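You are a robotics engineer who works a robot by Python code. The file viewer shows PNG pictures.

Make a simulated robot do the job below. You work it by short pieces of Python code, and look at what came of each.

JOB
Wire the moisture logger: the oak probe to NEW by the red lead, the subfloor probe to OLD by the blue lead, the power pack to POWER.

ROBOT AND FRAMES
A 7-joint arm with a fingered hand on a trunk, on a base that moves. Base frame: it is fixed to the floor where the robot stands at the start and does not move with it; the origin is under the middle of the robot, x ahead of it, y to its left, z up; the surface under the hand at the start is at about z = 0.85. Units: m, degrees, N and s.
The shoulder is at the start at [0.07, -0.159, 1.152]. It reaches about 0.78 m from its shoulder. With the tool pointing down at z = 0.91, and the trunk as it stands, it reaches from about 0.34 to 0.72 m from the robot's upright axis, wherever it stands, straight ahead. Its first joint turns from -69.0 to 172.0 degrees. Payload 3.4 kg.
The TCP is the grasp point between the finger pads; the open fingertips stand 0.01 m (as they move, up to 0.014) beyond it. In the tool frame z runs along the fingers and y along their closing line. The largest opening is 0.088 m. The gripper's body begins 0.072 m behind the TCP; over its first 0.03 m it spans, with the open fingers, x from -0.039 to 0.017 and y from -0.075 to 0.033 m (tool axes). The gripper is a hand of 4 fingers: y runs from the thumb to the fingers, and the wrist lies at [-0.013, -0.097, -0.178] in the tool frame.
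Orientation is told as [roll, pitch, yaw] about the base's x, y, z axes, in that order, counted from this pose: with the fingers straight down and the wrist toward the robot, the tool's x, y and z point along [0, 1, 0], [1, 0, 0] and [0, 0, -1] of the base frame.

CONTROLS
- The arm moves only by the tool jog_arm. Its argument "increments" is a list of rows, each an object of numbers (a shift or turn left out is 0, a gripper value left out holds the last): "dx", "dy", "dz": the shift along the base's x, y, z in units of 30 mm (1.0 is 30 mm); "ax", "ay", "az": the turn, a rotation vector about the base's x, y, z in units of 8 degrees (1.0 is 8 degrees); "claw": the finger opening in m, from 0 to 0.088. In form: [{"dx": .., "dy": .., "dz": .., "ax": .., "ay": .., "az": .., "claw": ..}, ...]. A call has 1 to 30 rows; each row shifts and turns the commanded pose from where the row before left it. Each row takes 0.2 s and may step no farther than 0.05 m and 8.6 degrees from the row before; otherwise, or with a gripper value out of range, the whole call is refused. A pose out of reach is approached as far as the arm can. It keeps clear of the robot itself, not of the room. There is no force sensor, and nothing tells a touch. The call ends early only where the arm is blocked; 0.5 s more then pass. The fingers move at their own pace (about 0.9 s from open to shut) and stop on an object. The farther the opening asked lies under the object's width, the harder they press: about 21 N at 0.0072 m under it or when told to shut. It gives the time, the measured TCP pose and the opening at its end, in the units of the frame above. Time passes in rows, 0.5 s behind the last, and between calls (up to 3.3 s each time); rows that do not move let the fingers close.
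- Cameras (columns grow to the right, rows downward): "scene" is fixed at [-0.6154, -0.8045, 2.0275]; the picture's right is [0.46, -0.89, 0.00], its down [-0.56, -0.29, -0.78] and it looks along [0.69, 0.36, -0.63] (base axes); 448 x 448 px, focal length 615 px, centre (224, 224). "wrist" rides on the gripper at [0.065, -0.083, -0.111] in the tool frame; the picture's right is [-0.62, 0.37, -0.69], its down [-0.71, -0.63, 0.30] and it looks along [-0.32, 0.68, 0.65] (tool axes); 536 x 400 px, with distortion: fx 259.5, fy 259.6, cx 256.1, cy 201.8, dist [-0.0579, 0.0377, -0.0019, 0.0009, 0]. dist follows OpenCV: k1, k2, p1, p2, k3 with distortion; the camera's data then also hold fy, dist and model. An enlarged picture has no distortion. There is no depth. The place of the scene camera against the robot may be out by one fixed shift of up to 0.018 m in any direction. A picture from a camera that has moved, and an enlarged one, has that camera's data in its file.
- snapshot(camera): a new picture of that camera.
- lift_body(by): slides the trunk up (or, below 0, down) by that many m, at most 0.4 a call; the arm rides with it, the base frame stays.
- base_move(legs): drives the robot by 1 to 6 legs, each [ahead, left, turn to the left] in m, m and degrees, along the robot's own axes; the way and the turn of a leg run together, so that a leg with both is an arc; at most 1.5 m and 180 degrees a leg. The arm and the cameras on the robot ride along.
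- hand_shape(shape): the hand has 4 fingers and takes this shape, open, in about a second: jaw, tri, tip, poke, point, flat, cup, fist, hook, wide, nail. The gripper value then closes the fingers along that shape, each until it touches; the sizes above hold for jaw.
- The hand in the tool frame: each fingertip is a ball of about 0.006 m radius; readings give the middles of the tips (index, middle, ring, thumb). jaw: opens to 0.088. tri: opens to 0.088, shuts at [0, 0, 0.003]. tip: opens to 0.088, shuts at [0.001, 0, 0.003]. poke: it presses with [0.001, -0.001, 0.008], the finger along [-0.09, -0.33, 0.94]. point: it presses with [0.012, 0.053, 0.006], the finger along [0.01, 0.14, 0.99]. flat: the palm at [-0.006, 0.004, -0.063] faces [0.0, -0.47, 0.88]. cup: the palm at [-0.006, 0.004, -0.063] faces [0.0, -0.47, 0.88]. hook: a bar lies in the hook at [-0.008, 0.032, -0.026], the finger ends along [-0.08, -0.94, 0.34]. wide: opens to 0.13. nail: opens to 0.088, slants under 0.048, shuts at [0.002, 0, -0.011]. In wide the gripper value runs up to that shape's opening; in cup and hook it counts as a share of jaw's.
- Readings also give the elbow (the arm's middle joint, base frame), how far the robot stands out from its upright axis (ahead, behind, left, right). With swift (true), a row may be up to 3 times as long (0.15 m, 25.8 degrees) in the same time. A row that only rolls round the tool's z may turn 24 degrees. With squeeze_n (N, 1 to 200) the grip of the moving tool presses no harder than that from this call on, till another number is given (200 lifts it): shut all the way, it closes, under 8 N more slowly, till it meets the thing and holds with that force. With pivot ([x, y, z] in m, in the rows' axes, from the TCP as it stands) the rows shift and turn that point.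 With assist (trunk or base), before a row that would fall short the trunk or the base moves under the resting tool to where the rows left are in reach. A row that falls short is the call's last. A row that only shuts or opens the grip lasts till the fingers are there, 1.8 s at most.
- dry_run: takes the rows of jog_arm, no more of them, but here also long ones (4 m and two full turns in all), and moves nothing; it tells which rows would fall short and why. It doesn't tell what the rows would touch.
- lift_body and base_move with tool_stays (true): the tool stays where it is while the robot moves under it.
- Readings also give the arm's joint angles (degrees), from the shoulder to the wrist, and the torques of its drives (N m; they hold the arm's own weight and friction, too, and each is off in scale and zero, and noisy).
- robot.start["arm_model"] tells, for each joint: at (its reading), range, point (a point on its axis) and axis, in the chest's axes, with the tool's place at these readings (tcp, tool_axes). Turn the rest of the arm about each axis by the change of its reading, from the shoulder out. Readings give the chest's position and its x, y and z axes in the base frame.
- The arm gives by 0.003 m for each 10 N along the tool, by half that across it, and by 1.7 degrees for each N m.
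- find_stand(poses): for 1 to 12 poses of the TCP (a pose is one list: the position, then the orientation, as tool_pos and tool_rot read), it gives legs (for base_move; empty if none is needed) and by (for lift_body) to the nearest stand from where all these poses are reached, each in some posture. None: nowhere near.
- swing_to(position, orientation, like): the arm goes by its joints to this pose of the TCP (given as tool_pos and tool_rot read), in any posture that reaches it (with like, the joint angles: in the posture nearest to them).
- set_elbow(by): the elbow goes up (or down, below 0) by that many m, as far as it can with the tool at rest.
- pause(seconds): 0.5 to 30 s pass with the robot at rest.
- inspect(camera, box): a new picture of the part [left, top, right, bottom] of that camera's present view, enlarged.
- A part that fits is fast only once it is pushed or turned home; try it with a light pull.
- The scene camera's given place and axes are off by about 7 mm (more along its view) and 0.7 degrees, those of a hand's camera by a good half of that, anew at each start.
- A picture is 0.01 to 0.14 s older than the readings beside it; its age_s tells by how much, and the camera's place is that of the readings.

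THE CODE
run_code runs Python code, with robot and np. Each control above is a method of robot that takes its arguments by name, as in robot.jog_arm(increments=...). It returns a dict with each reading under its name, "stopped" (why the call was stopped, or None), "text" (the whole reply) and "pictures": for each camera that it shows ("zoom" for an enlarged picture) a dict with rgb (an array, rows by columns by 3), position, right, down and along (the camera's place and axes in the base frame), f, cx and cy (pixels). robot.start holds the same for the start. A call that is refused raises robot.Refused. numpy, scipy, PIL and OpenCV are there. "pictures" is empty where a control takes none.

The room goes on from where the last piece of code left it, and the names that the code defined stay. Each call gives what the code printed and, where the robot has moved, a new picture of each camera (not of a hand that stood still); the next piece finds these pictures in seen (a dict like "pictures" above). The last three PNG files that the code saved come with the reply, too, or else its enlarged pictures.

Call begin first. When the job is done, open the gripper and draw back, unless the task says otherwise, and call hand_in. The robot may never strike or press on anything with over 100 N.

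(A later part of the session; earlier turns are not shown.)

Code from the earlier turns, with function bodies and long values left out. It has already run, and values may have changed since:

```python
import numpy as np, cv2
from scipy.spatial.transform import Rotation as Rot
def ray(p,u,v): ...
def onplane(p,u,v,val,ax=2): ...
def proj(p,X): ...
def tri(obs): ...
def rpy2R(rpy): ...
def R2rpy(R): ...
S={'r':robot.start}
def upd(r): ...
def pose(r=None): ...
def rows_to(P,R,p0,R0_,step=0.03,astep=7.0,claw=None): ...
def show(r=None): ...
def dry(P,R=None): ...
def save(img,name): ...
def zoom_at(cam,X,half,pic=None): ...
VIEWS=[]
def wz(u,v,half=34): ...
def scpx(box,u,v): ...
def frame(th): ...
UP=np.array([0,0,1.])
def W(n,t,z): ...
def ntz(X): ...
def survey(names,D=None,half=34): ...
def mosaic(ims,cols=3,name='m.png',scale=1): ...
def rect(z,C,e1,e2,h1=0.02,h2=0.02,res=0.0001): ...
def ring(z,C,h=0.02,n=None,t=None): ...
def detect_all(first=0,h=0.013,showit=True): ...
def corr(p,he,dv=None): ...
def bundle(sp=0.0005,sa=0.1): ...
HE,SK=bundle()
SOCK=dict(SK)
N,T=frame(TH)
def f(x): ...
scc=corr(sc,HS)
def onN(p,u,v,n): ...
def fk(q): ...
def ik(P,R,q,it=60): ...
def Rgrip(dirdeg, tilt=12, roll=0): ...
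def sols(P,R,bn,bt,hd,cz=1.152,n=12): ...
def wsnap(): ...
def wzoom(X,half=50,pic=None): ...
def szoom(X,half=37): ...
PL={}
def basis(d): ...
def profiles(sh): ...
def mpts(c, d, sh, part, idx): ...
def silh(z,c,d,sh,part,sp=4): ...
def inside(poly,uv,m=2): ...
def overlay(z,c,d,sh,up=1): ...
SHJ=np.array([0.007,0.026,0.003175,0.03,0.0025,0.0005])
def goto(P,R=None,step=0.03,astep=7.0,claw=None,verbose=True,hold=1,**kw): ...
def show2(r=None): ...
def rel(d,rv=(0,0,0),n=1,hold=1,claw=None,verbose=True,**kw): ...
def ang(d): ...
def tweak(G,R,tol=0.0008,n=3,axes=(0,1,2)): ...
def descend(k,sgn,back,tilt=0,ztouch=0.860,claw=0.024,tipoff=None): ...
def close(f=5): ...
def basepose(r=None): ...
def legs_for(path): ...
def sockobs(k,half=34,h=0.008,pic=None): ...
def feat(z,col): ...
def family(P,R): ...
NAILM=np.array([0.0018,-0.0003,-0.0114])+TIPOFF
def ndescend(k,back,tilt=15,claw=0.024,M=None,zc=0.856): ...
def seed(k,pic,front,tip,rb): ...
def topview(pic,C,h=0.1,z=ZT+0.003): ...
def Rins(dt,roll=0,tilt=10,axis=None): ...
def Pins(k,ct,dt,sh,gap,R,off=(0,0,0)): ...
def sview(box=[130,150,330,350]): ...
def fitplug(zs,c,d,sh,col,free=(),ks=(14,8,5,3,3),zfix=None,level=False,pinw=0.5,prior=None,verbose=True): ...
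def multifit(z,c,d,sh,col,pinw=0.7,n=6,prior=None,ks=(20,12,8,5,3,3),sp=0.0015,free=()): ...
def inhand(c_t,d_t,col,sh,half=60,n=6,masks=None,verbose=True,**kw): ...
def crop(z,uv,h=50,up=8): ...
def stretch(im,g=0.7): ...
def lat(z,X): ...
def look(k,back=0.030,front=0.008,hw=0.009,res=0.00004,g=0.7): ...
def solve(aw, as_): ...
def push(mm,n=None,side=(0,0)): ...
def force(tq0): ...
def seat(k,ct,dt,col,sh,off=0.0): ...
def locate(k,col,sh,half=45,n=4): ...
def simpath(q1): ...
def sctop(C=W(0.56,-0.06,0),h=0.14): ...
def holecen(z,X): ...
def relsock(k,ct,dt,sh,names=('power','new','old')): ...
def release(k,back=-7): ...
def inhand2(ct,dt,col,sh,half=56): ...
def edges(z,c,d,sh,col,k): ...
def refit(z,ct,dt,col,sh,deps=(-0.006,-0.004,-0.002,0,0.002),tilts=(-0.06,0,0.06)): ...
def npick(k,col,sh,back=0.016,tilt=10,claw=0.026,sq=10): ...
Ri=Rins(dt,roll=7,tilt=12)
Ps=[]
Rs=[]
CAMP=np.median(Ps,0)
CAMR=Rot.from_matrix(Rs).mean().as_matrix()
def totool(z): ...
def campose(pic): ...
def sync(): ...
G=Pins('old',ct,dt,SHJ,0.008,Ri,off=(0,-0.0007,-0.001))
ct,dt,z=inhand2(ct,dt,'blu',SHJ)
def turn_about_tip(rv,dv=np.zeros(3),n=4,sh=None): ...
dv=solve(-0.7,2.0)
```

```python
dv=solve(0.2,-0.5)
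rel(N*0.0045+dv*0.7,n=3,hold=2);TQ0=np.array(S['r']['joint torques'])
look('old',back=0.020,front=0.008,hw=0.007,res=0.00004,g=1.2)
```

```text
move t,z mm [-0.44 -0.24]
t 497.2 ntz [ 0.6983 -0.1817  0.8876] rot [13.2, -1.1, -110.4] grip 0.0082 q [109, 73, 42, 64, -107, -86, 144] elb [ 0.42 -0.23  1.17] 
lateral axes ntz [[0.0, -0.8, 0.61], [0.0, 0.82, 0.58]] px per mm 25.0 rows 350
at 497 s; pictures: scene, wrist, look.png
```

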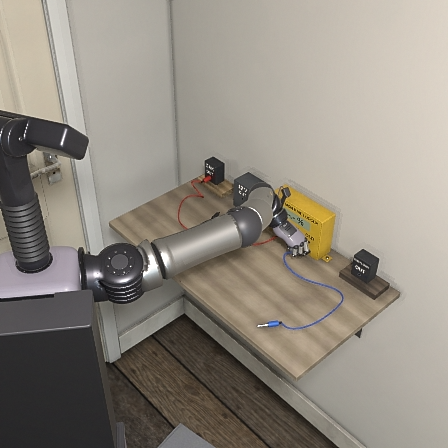

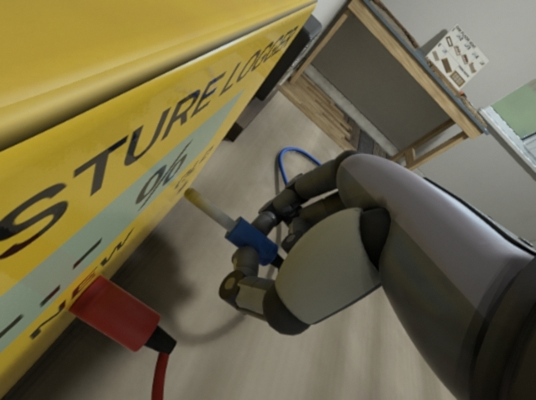

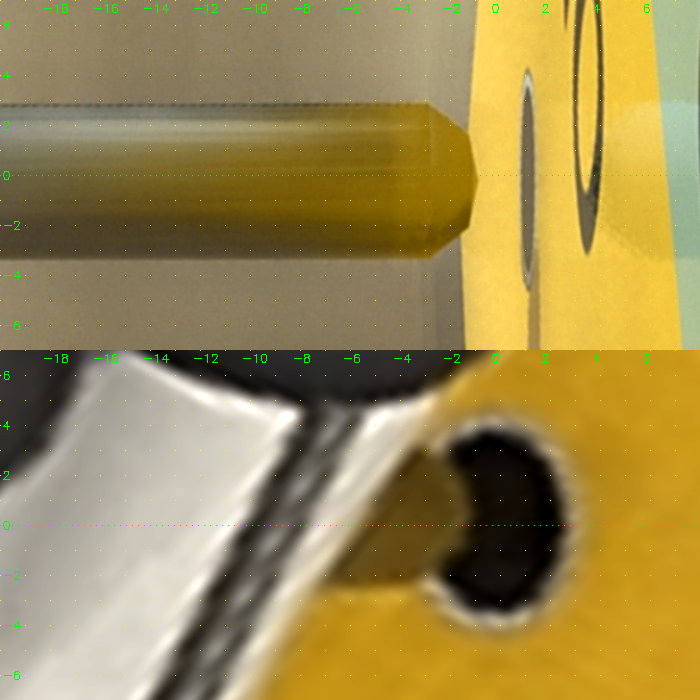

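```python
def sq(f_):
    r=upd(robot.jog_arm(increments=[{'claw':0.0},{'dx':0.0}],squeeze_n=f_));print('sq',f_,r['fingertips'][0],r['fingertips'][3])
push(5,side=(-0.3,-0.3));print(force(TQ0));a0=wz(225,215,50)['rgb']
push(6);F=force(TQ0);print(F);a1=wz(225,215,50)['rgb']
if F[0]<6:
    sq(15);push(5);F=force(TQ0);print(F)
mosaic([a0,a1,szoom(SOCK['old']-N*0.02+UP*0.05,50)['rgb']],3)
```

```text
t 498.3 ntz [ 0.7031 -0.1824  0.8879] rot [13.2, -1.1, -110.4] grip 0.0082 q [108, 72, 42, 62, -105, -85, 143] elb [ 0.42 -0.22  1.17] 
moved [ 4.8 -0.7  0.3] tips [0.0025, 0.0075, -0.011] [0.0027, -0.013, -0.012] tq [7.5, -5.01, 3.33, -2.78, -0.4, -0.15, -0.02]
[ 0.8  0.2 -0.6]
t 499.6 ntz [ 0.7089 -0.1824  0.8877] rot [13.3, -1.1, -110.4] grip 0.0082 q [107, 70, 42, 59, -104, -84, 142] elb [ 0.42 -0.22  1.17] 
moved [ 5.7  0.  -0.2] tips [0.0025, 0.0075, -0.011] [0.0027, -0.013, -0.012] tq [7.63, -4.88, 3.23, -2.71, -0.4, -0.19, 0.01]
[ 0.6  0.1 -0.5]
sq 15 [0.0031, 0.0083, -0.0104] [0.0008, -0.0123, -0.013]
t 501.5 ntz [ 0.7125 -0.1832  0.8884] rot [13.3, -1.1, -110.4] grip 0.0073 q [106, 69, 42, 57, -103, -83, 141] elb [ 0.42 -0.22  1.17] 
moved [ 3.6 -0.9  0.6] tips [0.0031, 0.0083, -0.0104] [0.0008, -0.0123, -0.013] tq [8.59, -4.78, 3.47, -3.95, -1.0, 0.48, 0.09]
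[ 5.6 -0.3 -0.6]
at 502 s; pictures: scene, wrist, m.png
```

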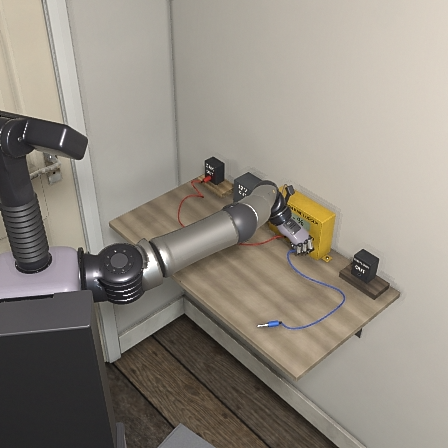

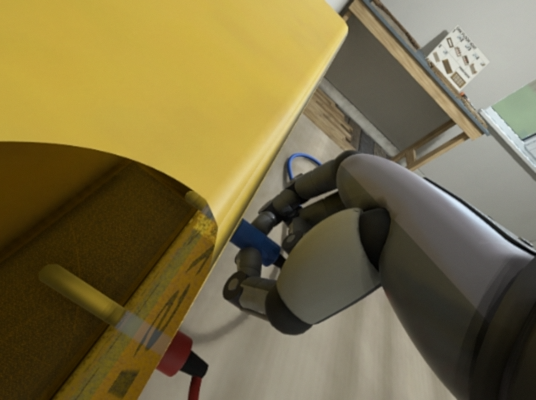

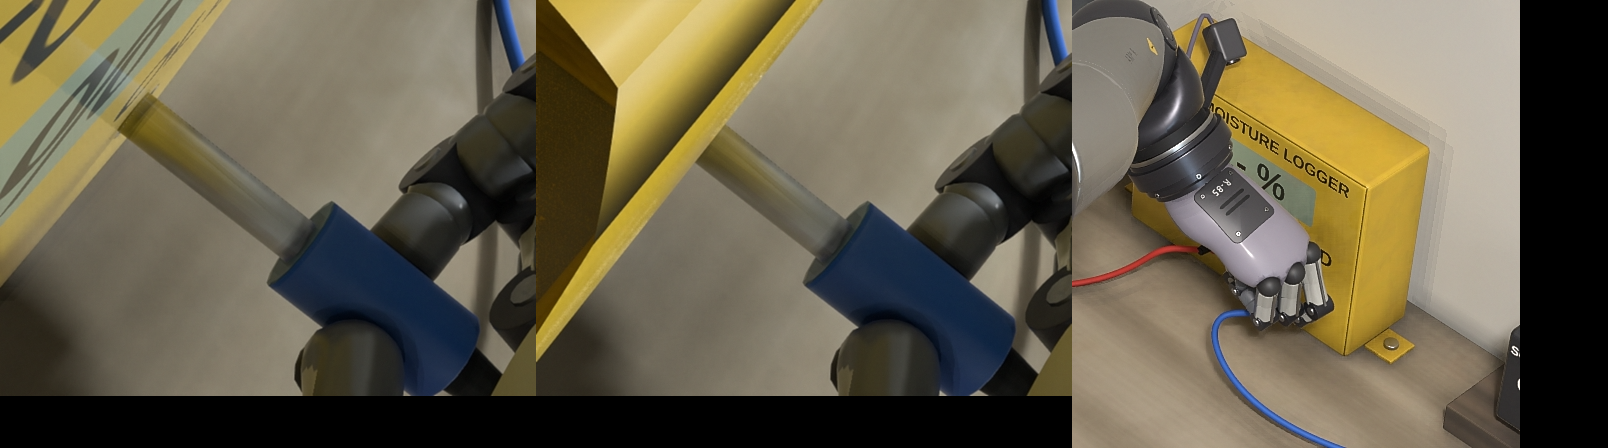

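```python
turn_about_tip(N*5);print(force(TQ0))
sq(20)
def pushhome(n_contact,Lp=0.030,fmax=17):
    while pose()[0]@N<n_contact+Lp-0.002:
        push(5);F=force(TQ0);print('force',F)
        if F[0]>22: return
    for i in range(6):
        push(2.5);F=force(TQ0);print('force',F)
        if (F[0]>fmax and pose()[0]@N>n_contact+Lp+0.002) or F[0]>22 or pose()[0]@N>0.7375: break
pushhome(0.7003)
save(szoom(SOCK['old']-N*0.02+UP*0.05,50)['rgb'],'m.png')
```

```text
t 502.8 ntz [ 0.7126 -0.181   0.8873] rot [13.3, 4.1, -110.3] grip 0.0077 q [107, 72, 43, 58, -102, -81, 140] elb [ 0.42 -0.23  1.17] 
[ 3.7  0.4 -0.7]
sq 20 [0.0031, 0.0083, -0.0104] [0.0021, -0.0115, -0.0116]
t 504.4 ntz [ 0.7181 -0.1816  0.889 ] rot [13.3, 4.1, -110.4] grip 0.0072 q [106, 71, 43, 56, -101, -80, 139] elb [ 0.42 -0.22  1.17] 
moved [ 5.7 -0.6  1.7] tips [0.0031, 0.0083, -0.0104] [0.0021, -0.0115, -0.0116] tq [8.41, -5.25, 3.5, -3.93, -1.07, 0.81, 0.04]
force [ 7.2  0.1 -1.5]
t 505.5 ntz [ 0.7214 -0.1819  0.8881] rot [13.2, 4.0, -110.6] grip 0.0072 q [105, 70, 43, 54, -99, -80, 138] elb [ 0.42 -0.22  1.16] 
moved [ 3.3 -0.3 -0.9] tips [0.0031, 0.0083, -0.0104] [0.0014, -0.012, -0.0116] tq [9.43, -5.3, 3.76, -4.52, -1.67, 1.46, 0.17]
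force [11.6  0.1 -1.1]
t 506.6 ntz [ 0.7262 -0.1811  0.8895] rot [13.3, 4.1, -110.5] grip 0.0072 q [103, 68, 43, 51, -98, -79, 136] elb [ 0.42 -0.21  1.16] 
moved [4.8 0.9 1.4] tips [0.003, 0.0078, -0.011] [0.0014, -0.012, -0.0116] tq [9.31, -4.3, 3.34, -5.1, -1.47, 1.26, 0.13]
force [10.8 -0.9 -1.3]
t 507.7 ntz [ 0.7313 -0.1809  0.8892] rot [13.3, 4.0, -110.5] grip 0.0072 q [102, 67, 43, 48, -96, -78, 135] elb [ 0.42 -0.2   1.16] 
moved [ 5.1  0.1 -0.3] tips [0.003, 0.0078, -0.011] [0.0014, -0.012, -0.0116] tq [9.56, -3.98, 2.92, -4.98, -1.53, 1.29, 0.18]
force [11.1 -1.4 -1.5]
t 508.4 ntz [ 0.7325 -0.1814  0.8886] rot [13.3, 4.0, -110.5] grip 0.0072 q [101, 66, 44, 47, -96, -78, 134] elb [ 0.42 -0.2   1.16] 
moved [ 1.2 -0.5 -0.6] tips [0.003, 0.0078, -0.011] [0.0014, -0.012, -0.0116] tq [10.18, -3.24, 2.85, -6.1, -2.11, 1.78, 0.26]
force [15.1 -2.5 -1.1]
t 509.4 ntz [ 0.7365 -0.1806  0.8885] rot [13.3, 4.0, -110.6] grip 0.0072 q [100, 66, 44, 45, -95, -77, 133] elb [ 0.43 -0.2   1.16] 
moved [ 3.9  0.9 -0.1] tips [0.003, 0.0078, -0.011] [-0.0013, -0.0124, -0.012] tq [10.83, -3.62, 3.11, -6.51, -2.35, 2.23, 0.22]
force [17.4 -2.1 -0.2]
at 509 s; pictures: scene, wrist, m.png
```

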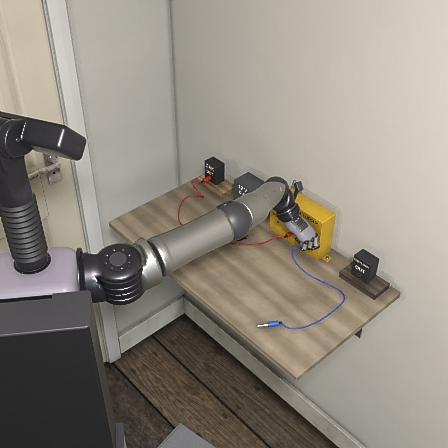

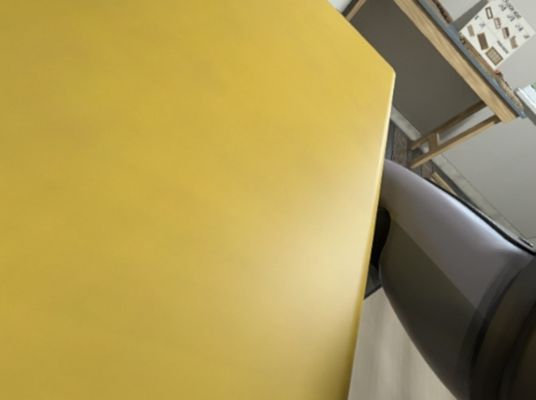

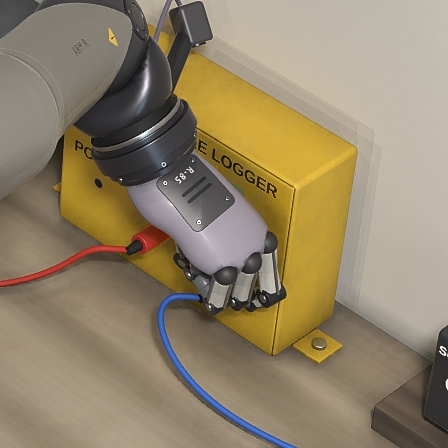

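```python
def release(k,back=-7,claw=0.025,nview=0.700):
    push(back,n=3);print(force(TQ0))
    rel([0,0,0],claw=claw,hold=4)
    rel(UP*0.02-N*0.004,n=4,verbose=False)
    rel(UP*0.012+N*(nview-pose()[0]@N),n=4)
    look(k,back=0.036,front=0.008,hw=0.01,res=0.00005,g=1.0)
release('old')
```

```text
t 510.5 ntz [ 0.7329 -0.1818  0.8885] rot [13.3, 4.0, -110.5] grip 0.0073 q [102, 67, 43, 48, -96, -78, 135] elb [ 0.42 -0.2   1.16] 
moved [-3.6 -1.3  0. ] tips [0.003, 0.0078, -0.011] [0.0002, -0.011, -0.012] tq [8.75, -2.58, 2.25, -2.84, -0.59, 0.13, 0.03]
[ 3.4 -1.3 -3.2]
t 512.5 ntz [ 0.7327 -0.1822  0.889 ] rot [13.1, 4.0, -110.4] grip 0.0259 q [102, 67, 43, 48, -97, -78, 135] elb [ 0.43 -0.2   1.16] 
t 515.3 ntz [ 0.7    -0.1804  0.9197] rot [13.2, 4.1, -110.4] grip 0.0259 q [118, 78, 42, 67, -109, -89, 141] elb [ 0.41 -0.26  1.17] 
lateral axes ntz [[-0.0, -0.9, 0.44], [0.0, 0.82, 0.58]] px per mm 20.0 rows 400
at 515 s; pictures: scene, wrist, look.png
```

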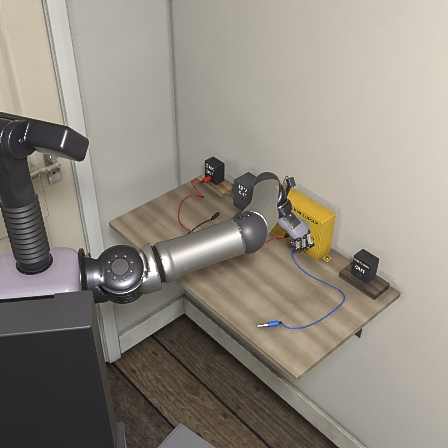

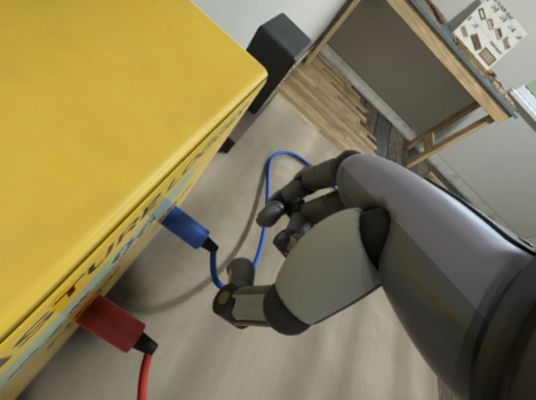

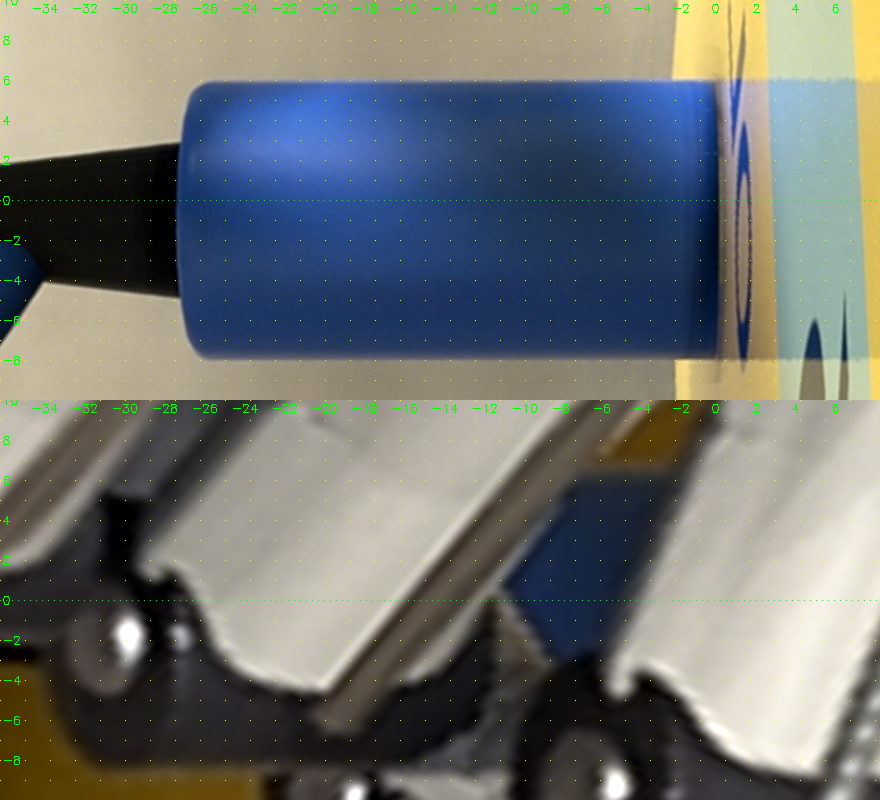

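```python
goto(W(0.64,-0.20,0.96),step=0.02)
goto(W(0.60,-0.28,0.96),rpy2R([0,0,-20]))
goto(W(0.56,-0.31,0.94),rpy2R([0,0,30]))
c=onplane(scc,269,324.5,0.857);PL['blu2']=(c,frame(128)[0]);print(ntz(c))
c,d=PL['blu2'];print(dry(c-0.03*d+UP*0.045,Rgrip(ang(d),12,0)))
goto(c-0.03*d+UP*0.045,Rgrip(ang(d),12,0),claw=0.026)
im=locate('blu2','blu',SHJ,n=8);mosaic([im,topview(wsnap(),PL['blu2'][0])],2)
```

```text
t 516.5 ntz [ 0.6393 -0.2006  0.9608] rot [13.3, 4.2, -110.4] grip 0.0259 q [131, 96, 50, 91, -125, -109, 141] elb [ 0.38 -0.32  1.14] 
t 520.7 ntz [ 0.6    -0.2787  0.9614] rot [0.0, 0.0, -19.7] grip 0.0259 q [115, 133, 79, 110, -123, -71, 34] elb [ 0.25 -0.42  1.08] 
t 523.0 ntz [ 0.559  -0.3132  0.9378] rot [0.2, -0.3, 29.9] grip 0.0259 q [117, 139, 82, 96, -86, -72, -39] elb [ 0.22 -0.43  1.07] 
[ 0.4723 -0.2921  0.857 ]
every row is in reach
fingertips at the last pose, as now bent (base frame): [[0.381, -0.447, 0.913], [0.372, -0.471, 0.939], [0.38, -0.485, 0.943], [0.351, -0.47, 0.913]]
t 524.0 ntz [ 0.4967 -0.3062  0.9021] rot [11.9, 0.0, 37.9] grip 0.0259 q [118, 144, 78, 96, -77, -80, -47] elb [ 0.19 -0.43  1.05] 
blu2 [ 0.4701 -0.2934  0.8572] dir 129.4 score 294 moved [-0.0022 -0.0013  0.0002]
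at 524 s; pictures: scene, wrist, m.png
```

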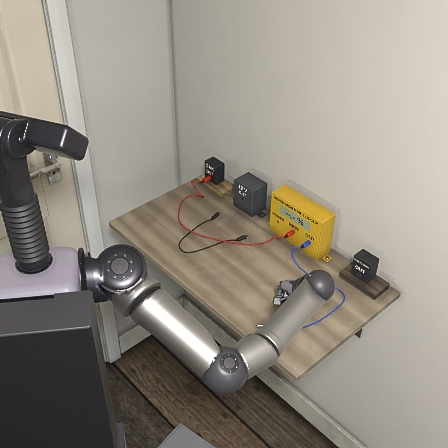

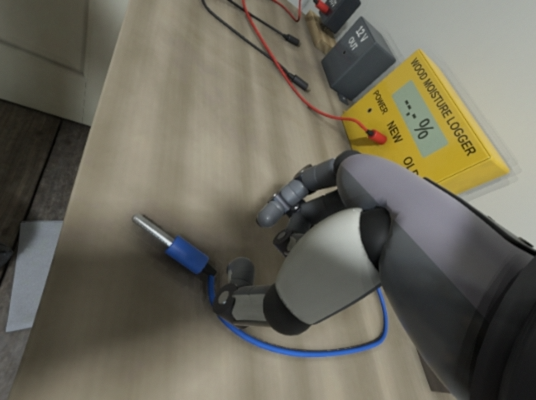

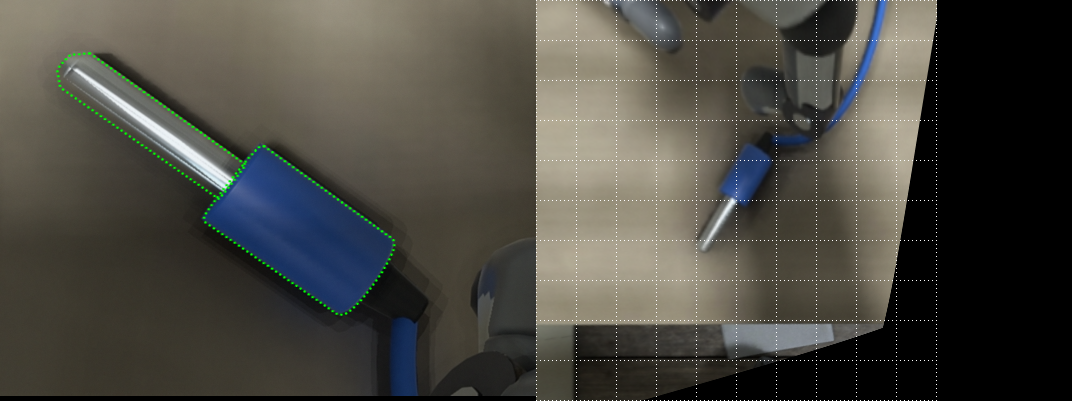

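```python
r=upd(robot.set_elbow(by=0.08));show2()
ct,dt=npick('blu2','blu',SHJ,back=0.017,tilt=12,sq=10)
```

```text
t 525.2 ntz [ 0.4967 -0.3062  0.9022] rot [12.0, 0.1, 37.9] grip 0.0259 q [97, 140, 75, 96, -59, -64, -54] elb [ 0.2  -0.44  1.13] 
t 526.9 ntz [ 0.4829 -0.2995  0.858 ] rot [12.1, 0.0, 39.3] grip 0.0259 q [98, 141, 69, 97, -59, -60, -57] elb [ 0.19 -0.44  1.11] 
t 529.8 ntz [ 0.4813 -0.2994  0.8503] rot [11.9, 0.3, 39.7] grip 0.0259 q [98, 141, 68, 97, -60, -60, -58] elb [ 0.2  -0.44  1.11] 
err ntz mm [-1.2  0.5  6. ] zt 0.8442891610456116
t 530.8 ntz [ 0.4817 -0.2996  0.8461] rot [11.9, 0.3, 39.6] grip 0.0259 q [99, 141, 67, 96, -60, -59, -59] elb [ 0.19 -0.44  1.11] 
closed 0.0093 [[0.0035, 0.0094, -0.0091], [-0.0069, -0.0025, -0.0454], [-0.0204, -0.0056, -0.0512], [0.0023, -0.0126, -0.0116]] [ 0.4816 -0.2995  0.8457]
t 533.3 ntz [ 0.4809 -0.2989  0.8522] rot [11.8, 0.3, 39.7] grip 0.0086 q [98, 141, 68, 97, -59, -60, -58] elb [ 0.19 -0.44  1.11] 
[[0.0035, 0.0094, -0.0091], [-0.0069, -0.0021, -0.0481], [-0.021, -0.0039, -0.0537], [0.0023, -0.0126, -0.0116]]
0.008 [[0.0034, 0.0083, -0.01], [-0.0068, -0.0016, -0.0477], [-0.0212, -0.0028, -0.055], [0.0023, -0.0126, -0.0116]]
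t 535.2 ntz [ 0.4802 -0.2996  0.8749] rot [12.0, 0.2, 39.6] grip 0.008 q [95, 142, 72, 99, -58, -62, -56] elb [ 0.19 -0.44  1.12] 
in hand 278 c [16.1 -3.2 -8.1] d [ 0.971 -0.047  0.233] tip [45.2 -4.6 -1.1]
in hand 276 c [16.1 -3.2 -8.2] d [ 0.972 -0.05   0.229] tip [45.3 -4.7 -1.3]
in hand 276 c [16.1 -3.3 -8.2] d [ 0.973 -0.052  0.226] tip [45.3 -4.8 -1.5]
at 535 s; pictures: scene, wrist, m.png
```

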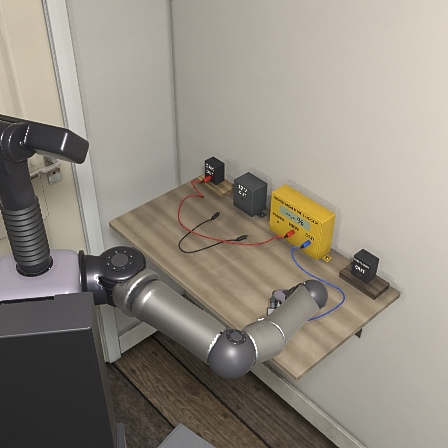

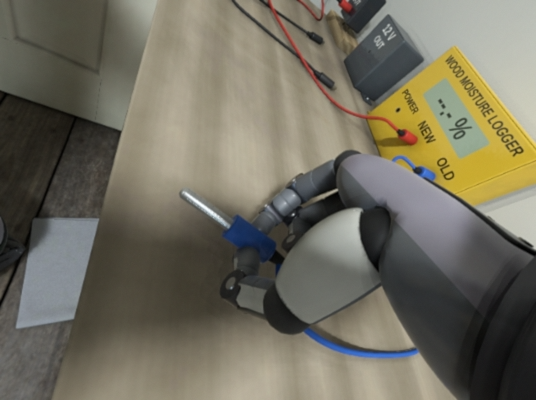

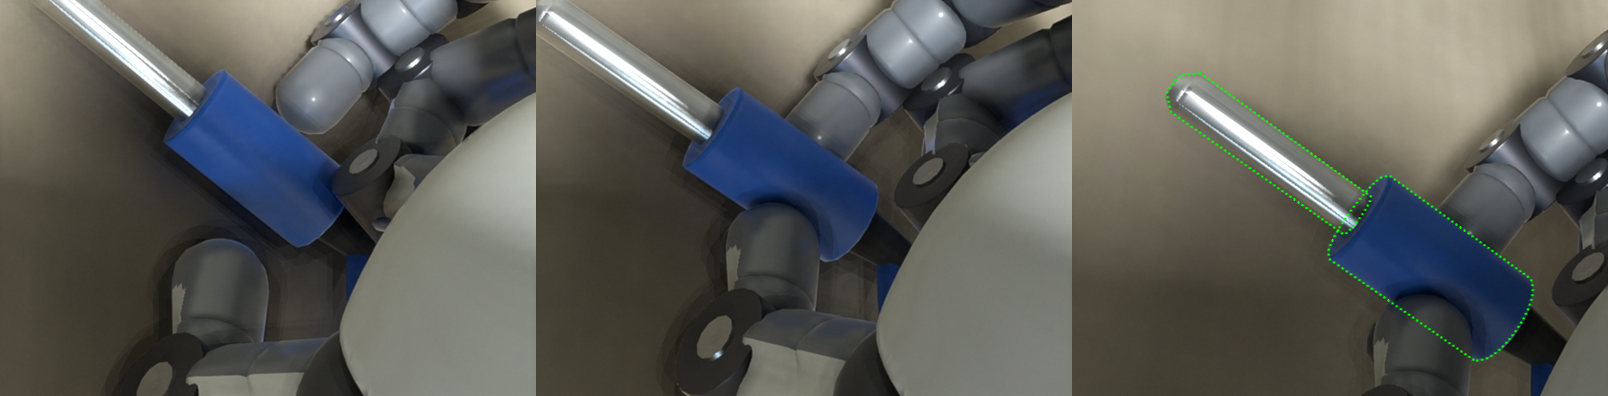

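```python
goto(W(0.54,-0.29,0.93),rpy2R([12,0,20]),step=0.012,astep=4)
goto(W(0.58,-0.28,1.0),rpy2R([8,0,-40]),step=0.012,astep=4);a0=sview([230,200,410,380])
Ri=Rins(dt,roll=-8,tilt=12)
goto(W(0.58,-0.31,0.97),Ri,step=0.012,astep=4);a1=sview([230,200,410,380])
goto(W(0.60,-0.356,0.90),Ri,step=0.01,astep=4);a2=sview([230,200,410,380])
mosaic([a0,a1,a2],3,scale=1.2)
```

```text
t 537.1 ntz [ 0.5447 -0.2887  0.933 ] rot [12.0, -0.1, 19.8] grip 0.0079 q [87, 137, 82, 99, -60, -52, -32] elb [ 0.21 -0.44  1.15] 
t 540.8 ntz [ 0.5774 -0.2822  1.0001] rot [8.0, 0.2, -39.9] grip 0.0081 q [49, 140, 105, 117, -104, -42, 77] elb [ 0.23 -0.4   1.29] 
t 545.3 ntz [ 0.5779 -0.3096  0.9709] rot [13.7, -8.3, -112.5] grip 0.0084 q [39, 118, 117, 108, -111, -95, 151] elb [ 0.33 -0.36  1.25] 
t 547.5 ntz [ 0.6021 -0.3566  0.8989] rot [13.8, -7.9, -112.6] grip 0.0084 q [37, 112, 105, 97, -115, -81, 151] elb [ 0.34 -0.36  1.22]
at 547 s; pictures: scene, wrist, m.png
```

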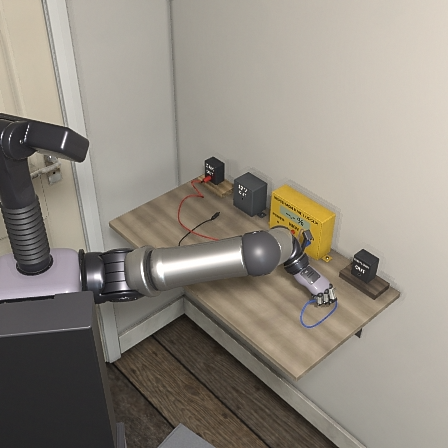

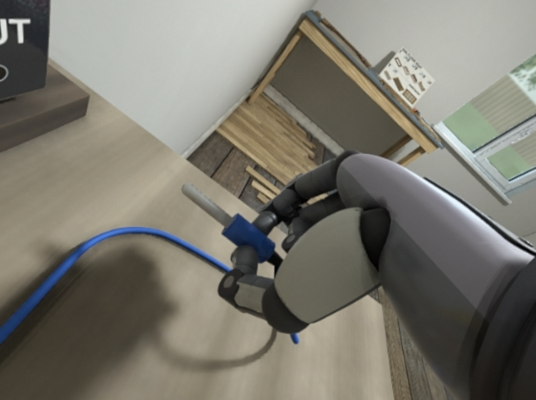

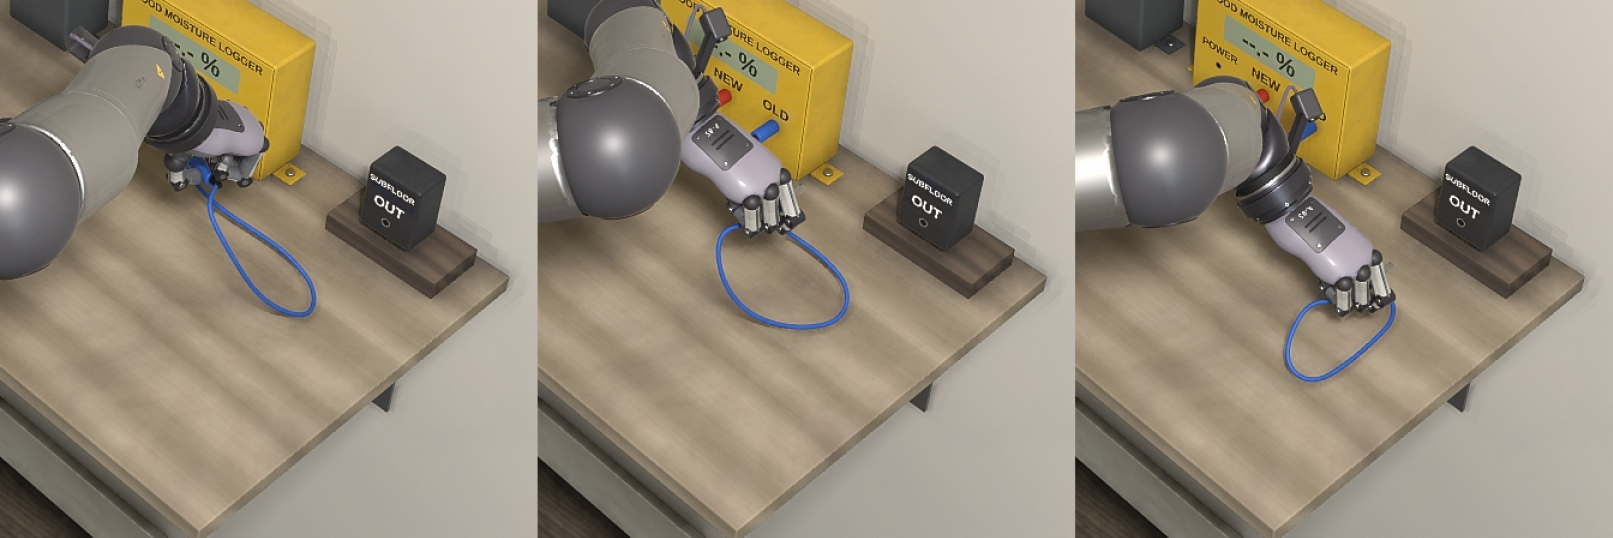

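```python
ct,dt,z=inhand2(ct,dt,'blu',SHJ)
Ri=Rins(dt,roll=-7,tilt=12);G=Pins('sub',ct,dt,SHJ,0.022,Ri,off=(0,0.0005,0.0005));print(R2rpy(Ri),ntz(G))
print(dry(Pins('sub',ct,dt,SHJ,-0.042,Ri),Ri))
goto(G,Ri,step=0.008,astep=3)
ct,dt,z=inhand2(ct,dt,'blu',SHJ);save(overlay(z,ct,dt,SHJ),'o.png')
Ri=Rins(dt,roll=-7,tilt=12);G=Pins('sub',ct,dt,SHJ,0.008,Ri,off=(0,0.0005,0.0005))
goto(G,Ri,step=0.004,astep=2,hold=2)
look('sub',back=0.030,front=0.008,hw=0.009,res=0.00004,g=0.7)
```

```text
in hand 253 c [16.7 -2.5 -8.5] d [ 0.978 -0.001  0.207] tip [46.  -2.6 -2.3]
in hand 253 c [16.7 -2.5 -8.5] d [ 0.979 -0.002  0.206] tip [46.1 -2.6 -2.3]
in hand 253 c [16.7 -2.5 -8.5] d [ 0.978 -0.002  0.206] tip [46.1 -2.6 -2.3]
[  11.9715   -7.     -109.8358] [ 0.6764 -0.3597  0.8896]
every row is in reach
fingertips at the last pose, as now bent (base frame): [[0.573, -0.596, 0.902], [0.561, -0.577, 0.936], [0.547, -0.57, 0.938], [0.58, -0.576, 0.9]]
t 550.0 ntz [ 0.6753 -0.358   0.8893] rot [12.1, -6.7, -109.9] grip 0.0072 q [39, 99, 110, 73, -117, -80, 134] elb [ 0.38 -0.33  1.17] 
in hand 245 c [16.7 -3.6 -7.8] d [ 0.973 -0.092  0.211] tip [45.9 -6.3 -1.5]
in hand 245 c [16.7 -3.6 -7.9] d [ 0.974 -0.095  0.206] tip [45.9 -6.5 -1.7]
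in hand 245 c [16.7 -3.6 -7.9] d [ 0.974 -0.096  0.206] tip [45.9 -6.5 -1.7]
t 551.5 ntz [ 0.6916 -0.3605  0.8903] rot [13.0, -7.3, -115.2] grip 0.0074 q [41, 94, 113, 63, -120, -84, 133] elb [ 0.39 -0.32  1.15] 
lateral axes ntz [[-0.0, -0.75, 0.67], [0.0, 0.88, 0.48]] px per mm 25.0 rows 450
at 552 s; pictures: scene, wrist, o.png, look.png
```

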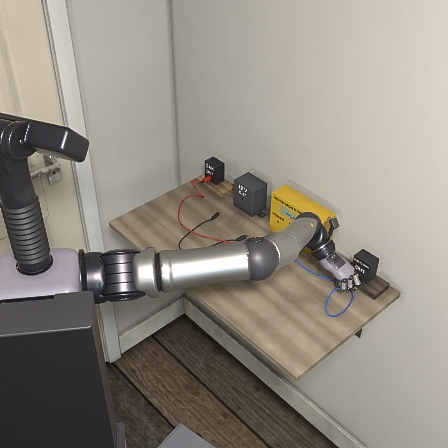

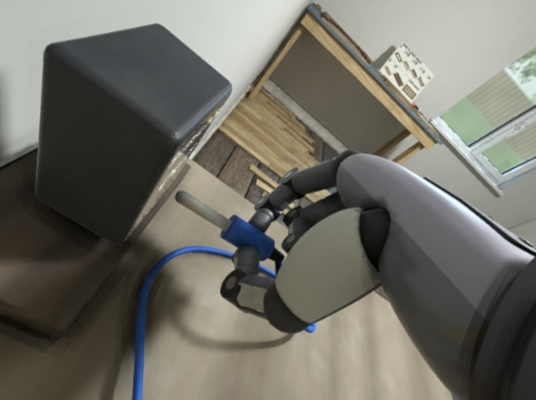

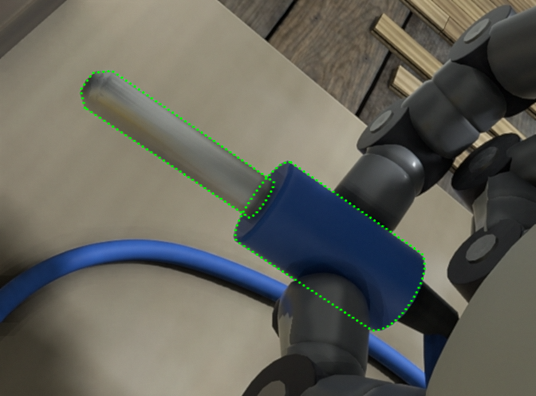

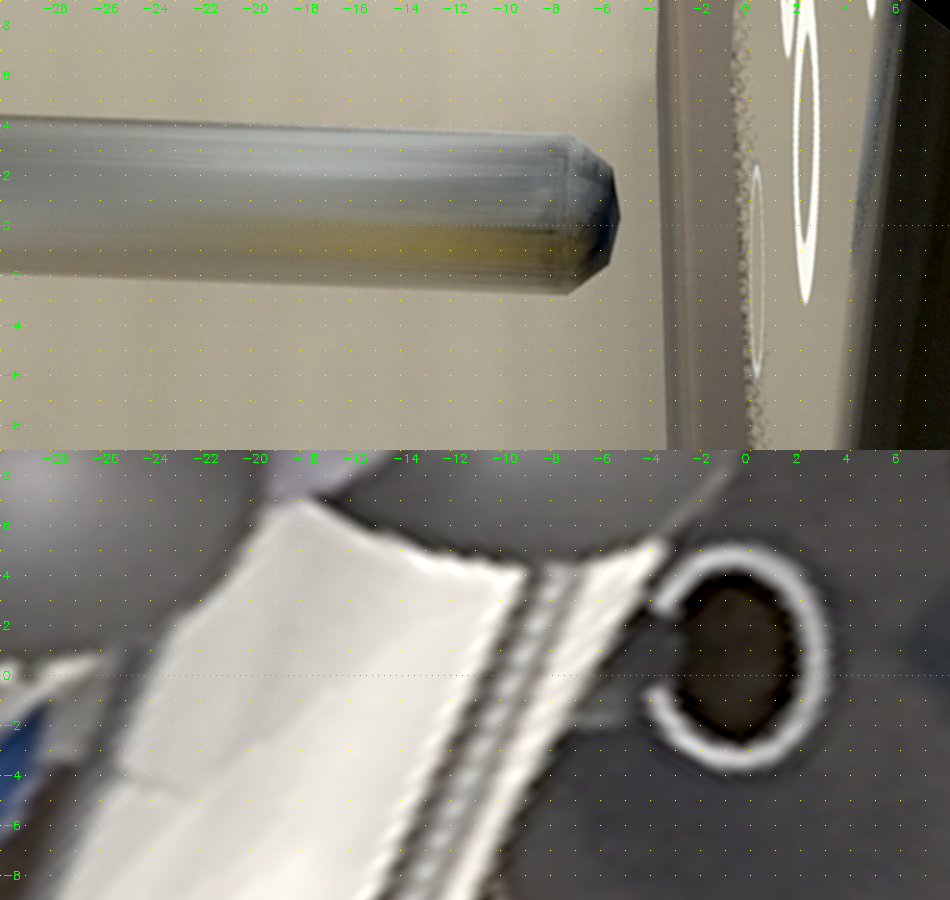

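```python
dv=solve(-2.25,-0.3)
rel(N*0.002+dv*0.9,n=3,hold=2);TQ0=np.array(S['r']['joint torques'])
look('sub',back=0.020,front=0.008,hw=0.007,res=0.00004,g=0.7)
```

```text
move t,z mm [ 0.94 -2.33]
t 553.0 ntz [ 0.6929 -0.3592  0.8883] rot [13.0, -7.3, -115.1] grip 0.0078 q [41, 93, 113, 62, -120, -84, 133] elb [ 0.39 -0.31  1.15] 
lateral axes ntz [[0.0, -0.74, 0.67], [0.0, 0.88, 0.48]] px per mm 25.0 rows 350
at 553 s; pictures: scene, wrist, look.png
```

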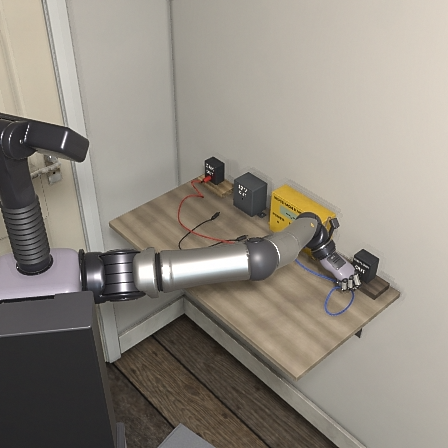

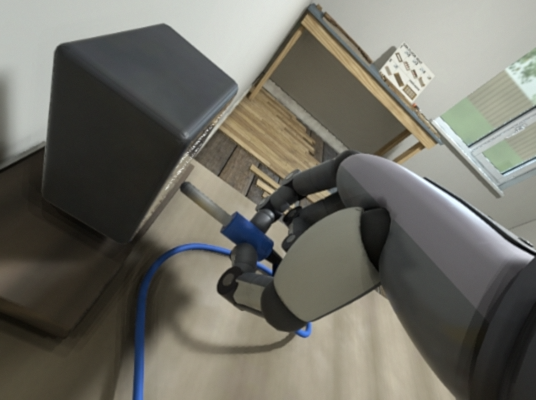

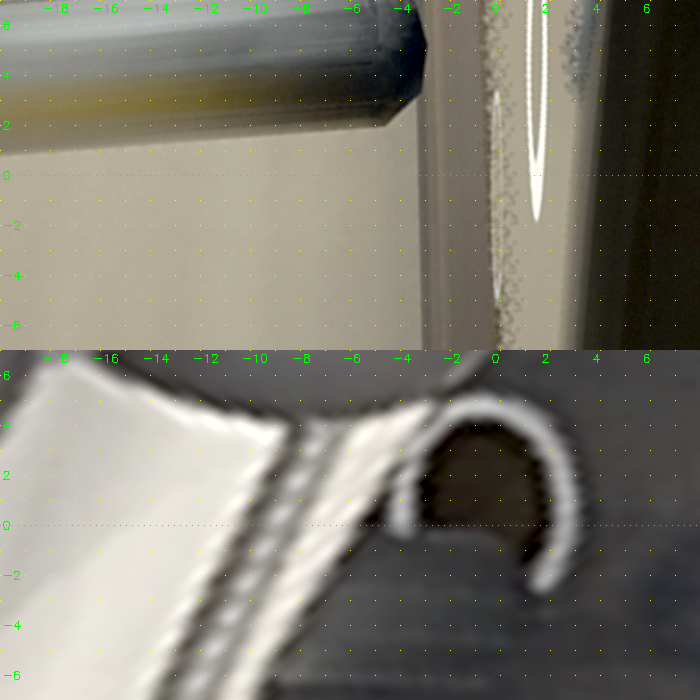

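```python
print(S['r']['fingertips'])
rel(-N*0.006,n=2,hold=1)
ims=[]
def still(n=3):
    for i in range(n):
        r=rel([0,0,0],hold=3,verbose=False);print(r['fingertips'][0],r['fingertips'][3],r['grip_width']);ims.append(cv2.resize(wz(225,220,50)['rgb'],None,fx=0.7,fy=0.7))
still(4)
sq(7);still(4)
mosaic(ims,4)
```

```text
[[0.0035, 0.0091, -0.01], [-0.0068, -0.0016, -0.0477], [-0.0212, -0.0028, -0.055], [0.0037, -0.0117, -0.0123]]
t 553.8 ntz [ 0.6881 -0.3595  0.8897] rot [13.1, -7.5, -114.9] grip 0.0078 q [41, 94, 112, 65, -119, -84, 134] elb [ 0.38 -0.32  1.15] 
[0.0035, 0.0091, -0.01] [0.0037, -0.0117, -0.0123] 0.0078
[0.0035, 0.0091, -0.01] [0.0037, -0.0117, -0.0123] 0.0078
[0.003, 0.0088, -0.0101] [0.0039, -0.012, -0.0113] 0.0074
[0.003, 0.0088, -0.0101] [0.0039, -0.012, -0.0113] 0.0074
sq 7 [0.003, 0.0088, -0.0101] [0.002, -0.0125, -0.0104]
[0.0029, 0.0076, -0.0103] [0.002, -0.0125, -0.0104] 0.0078
[0.0029, 0.0076, -0.0103] [0.002, -0.0125, -0.0104] 0.0078
[0.0029, 0.0076, -0.0103] [0.002, -0.0125, -0.0104] 0.0078
[0.0029, 0.0076, -0.0103] [0.002, -0.0125, -0.0104] 0.0078
at 562 s; pictures: scene, wrist, m.png
```

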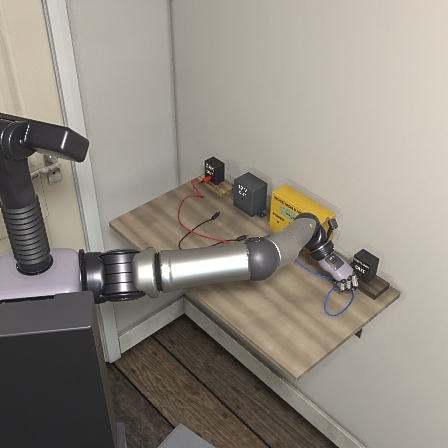

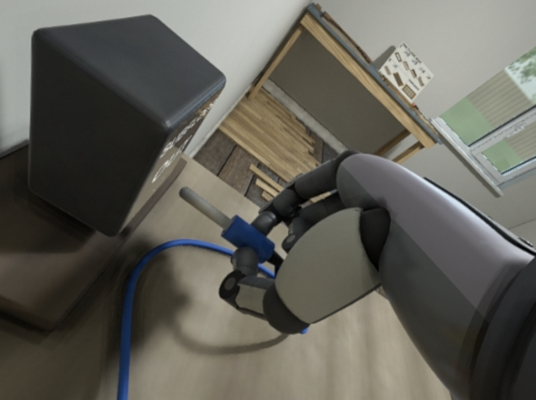

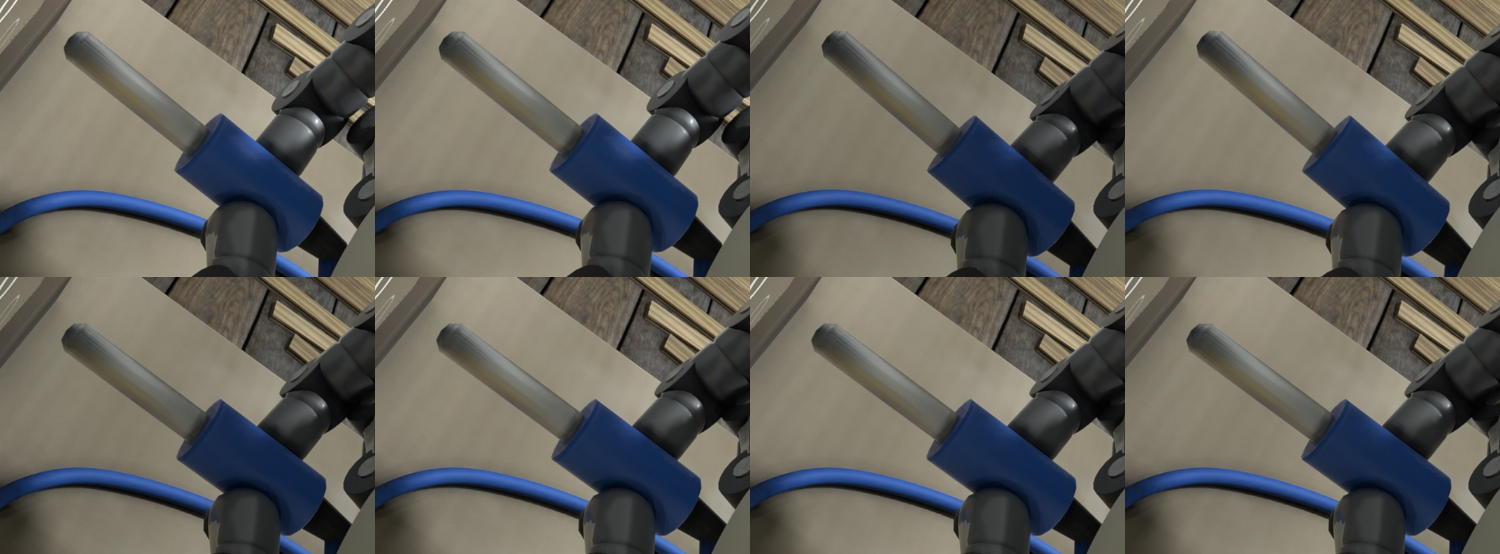

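```python
ct,dt,z=inhand2(ct,dt,'blu',SHJ)
Ri=Rins(dt,roll=-8,tilt=12);G=Pins('sub',ct,dt,SHJ,0.008,Ri,off=(0,0.001,-0.001));print(R2rpy(Ri),ntz(G))
goto(G,Ri,step=0.003,astep=2,hold=3);print(S['r']['fingertips'])
look('sub',back=0.030,front=0.008,hw=0.009,res=0.00004,g=0.7)
```

```text
in hand 248 c [16.2 -3.1 -7.4] d [ 0.973 -0.035  0.228] tip [45.4 -4.1 -0.6]
in hand 248 c [16.2 -3.1 -7.5] d [ 0.973 -0.035  0.228] tip [45.4 -4.1 -0.6]
in hand 247 c [16.2 -3.1 -7.5] d [ 0.973 -0.036  0.226] tip [45.4 -4.2 -0.7]
[  13.4631   -7.9746 -111.7752] [ 0.6908 -0.3594  0.8889]
t 562.6 ntz [ 0.6893 -0.36    0.888 ] rot [13.3, -7.6, -112.0] grip 0.0078 q [40, 96, 111, 67, -120, -81, 134] elb [ 0.38 -0.32  1.16] 
[[0.0029, 0.0076, -0.0103], [-0.0068, -0.0016, -0.0477], [-0.0212, -0.0028, -0.055], [0.002, -0.0125, -0.0104]]
lateral axes ntz [[-0.0, -0.72, 0.69], [0.0, 0.88, 0.48]] px per mm 25.0 rows 450
at 563 s; pictures: scene, wrist, look.png
```

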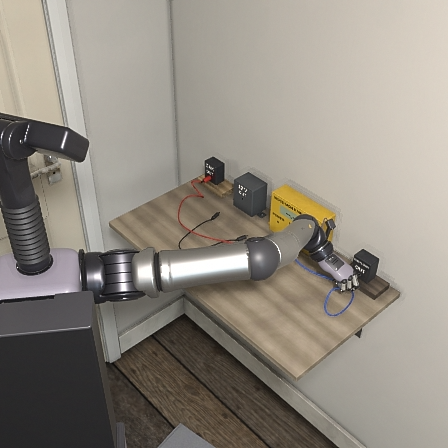

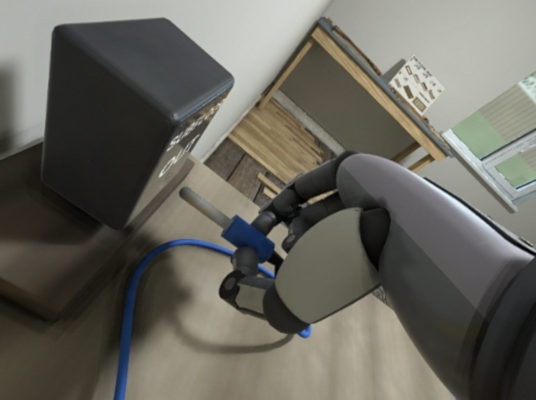

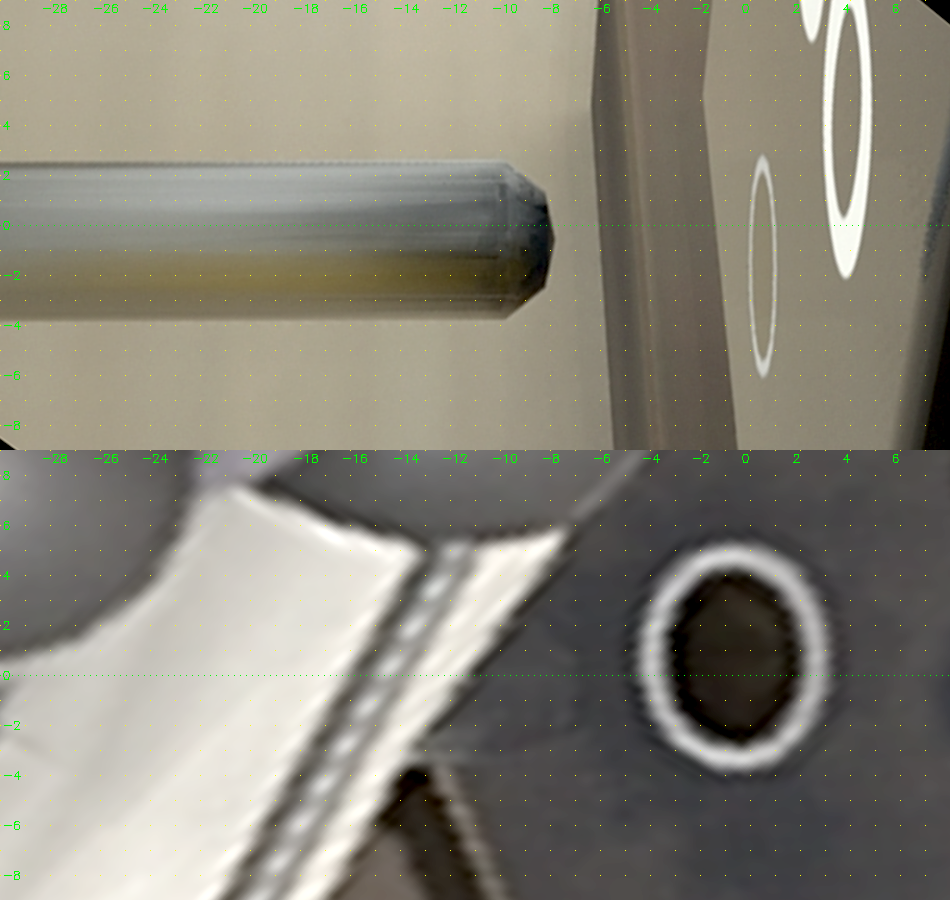

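```python
dv=solve(-1.05,0.9); print(dv, dv@N, dv@T, dv[2])
rel(N*0.005+dv*0.8,n=3,hold=2)
TQ0=np.array(S['r']['joint torques'])
look('sub',back=0.020,front=0.008,hw=0.007,res=0.00004,g=0.7)
print(pose())
```

```text
move t,z mm [ 1.18 -0.28]
[ 0.0004  0.0011 -0.0003] 2.682379278689448e-20 0.0011816310284988069 -0.00028304215580699703
t 563.7 ntz [ 0.6941 -0.3602  0.8885] rot [13.3, -7.6, -112.0] grip 0.0078 q [41, 94, 111, 65, -120, -82, 132] elb [ 0.39 -0.32  1.15] 
lateral axes ntz [[0.0, -0.72, 0.69], [0.0, 0.88, 0.48]] px per mm 25.0 rows 350
(array([ 0.5314, -0.5737,  0.8885]), array([[ 0.9137, -0.3713,  0.1651],
       [-0.3363, -0.919 , -0.2055],
       [ 0.228 ,  0.1323, -0.9646]]))
at 564 s; pictures: scene, wrist, look.png
```

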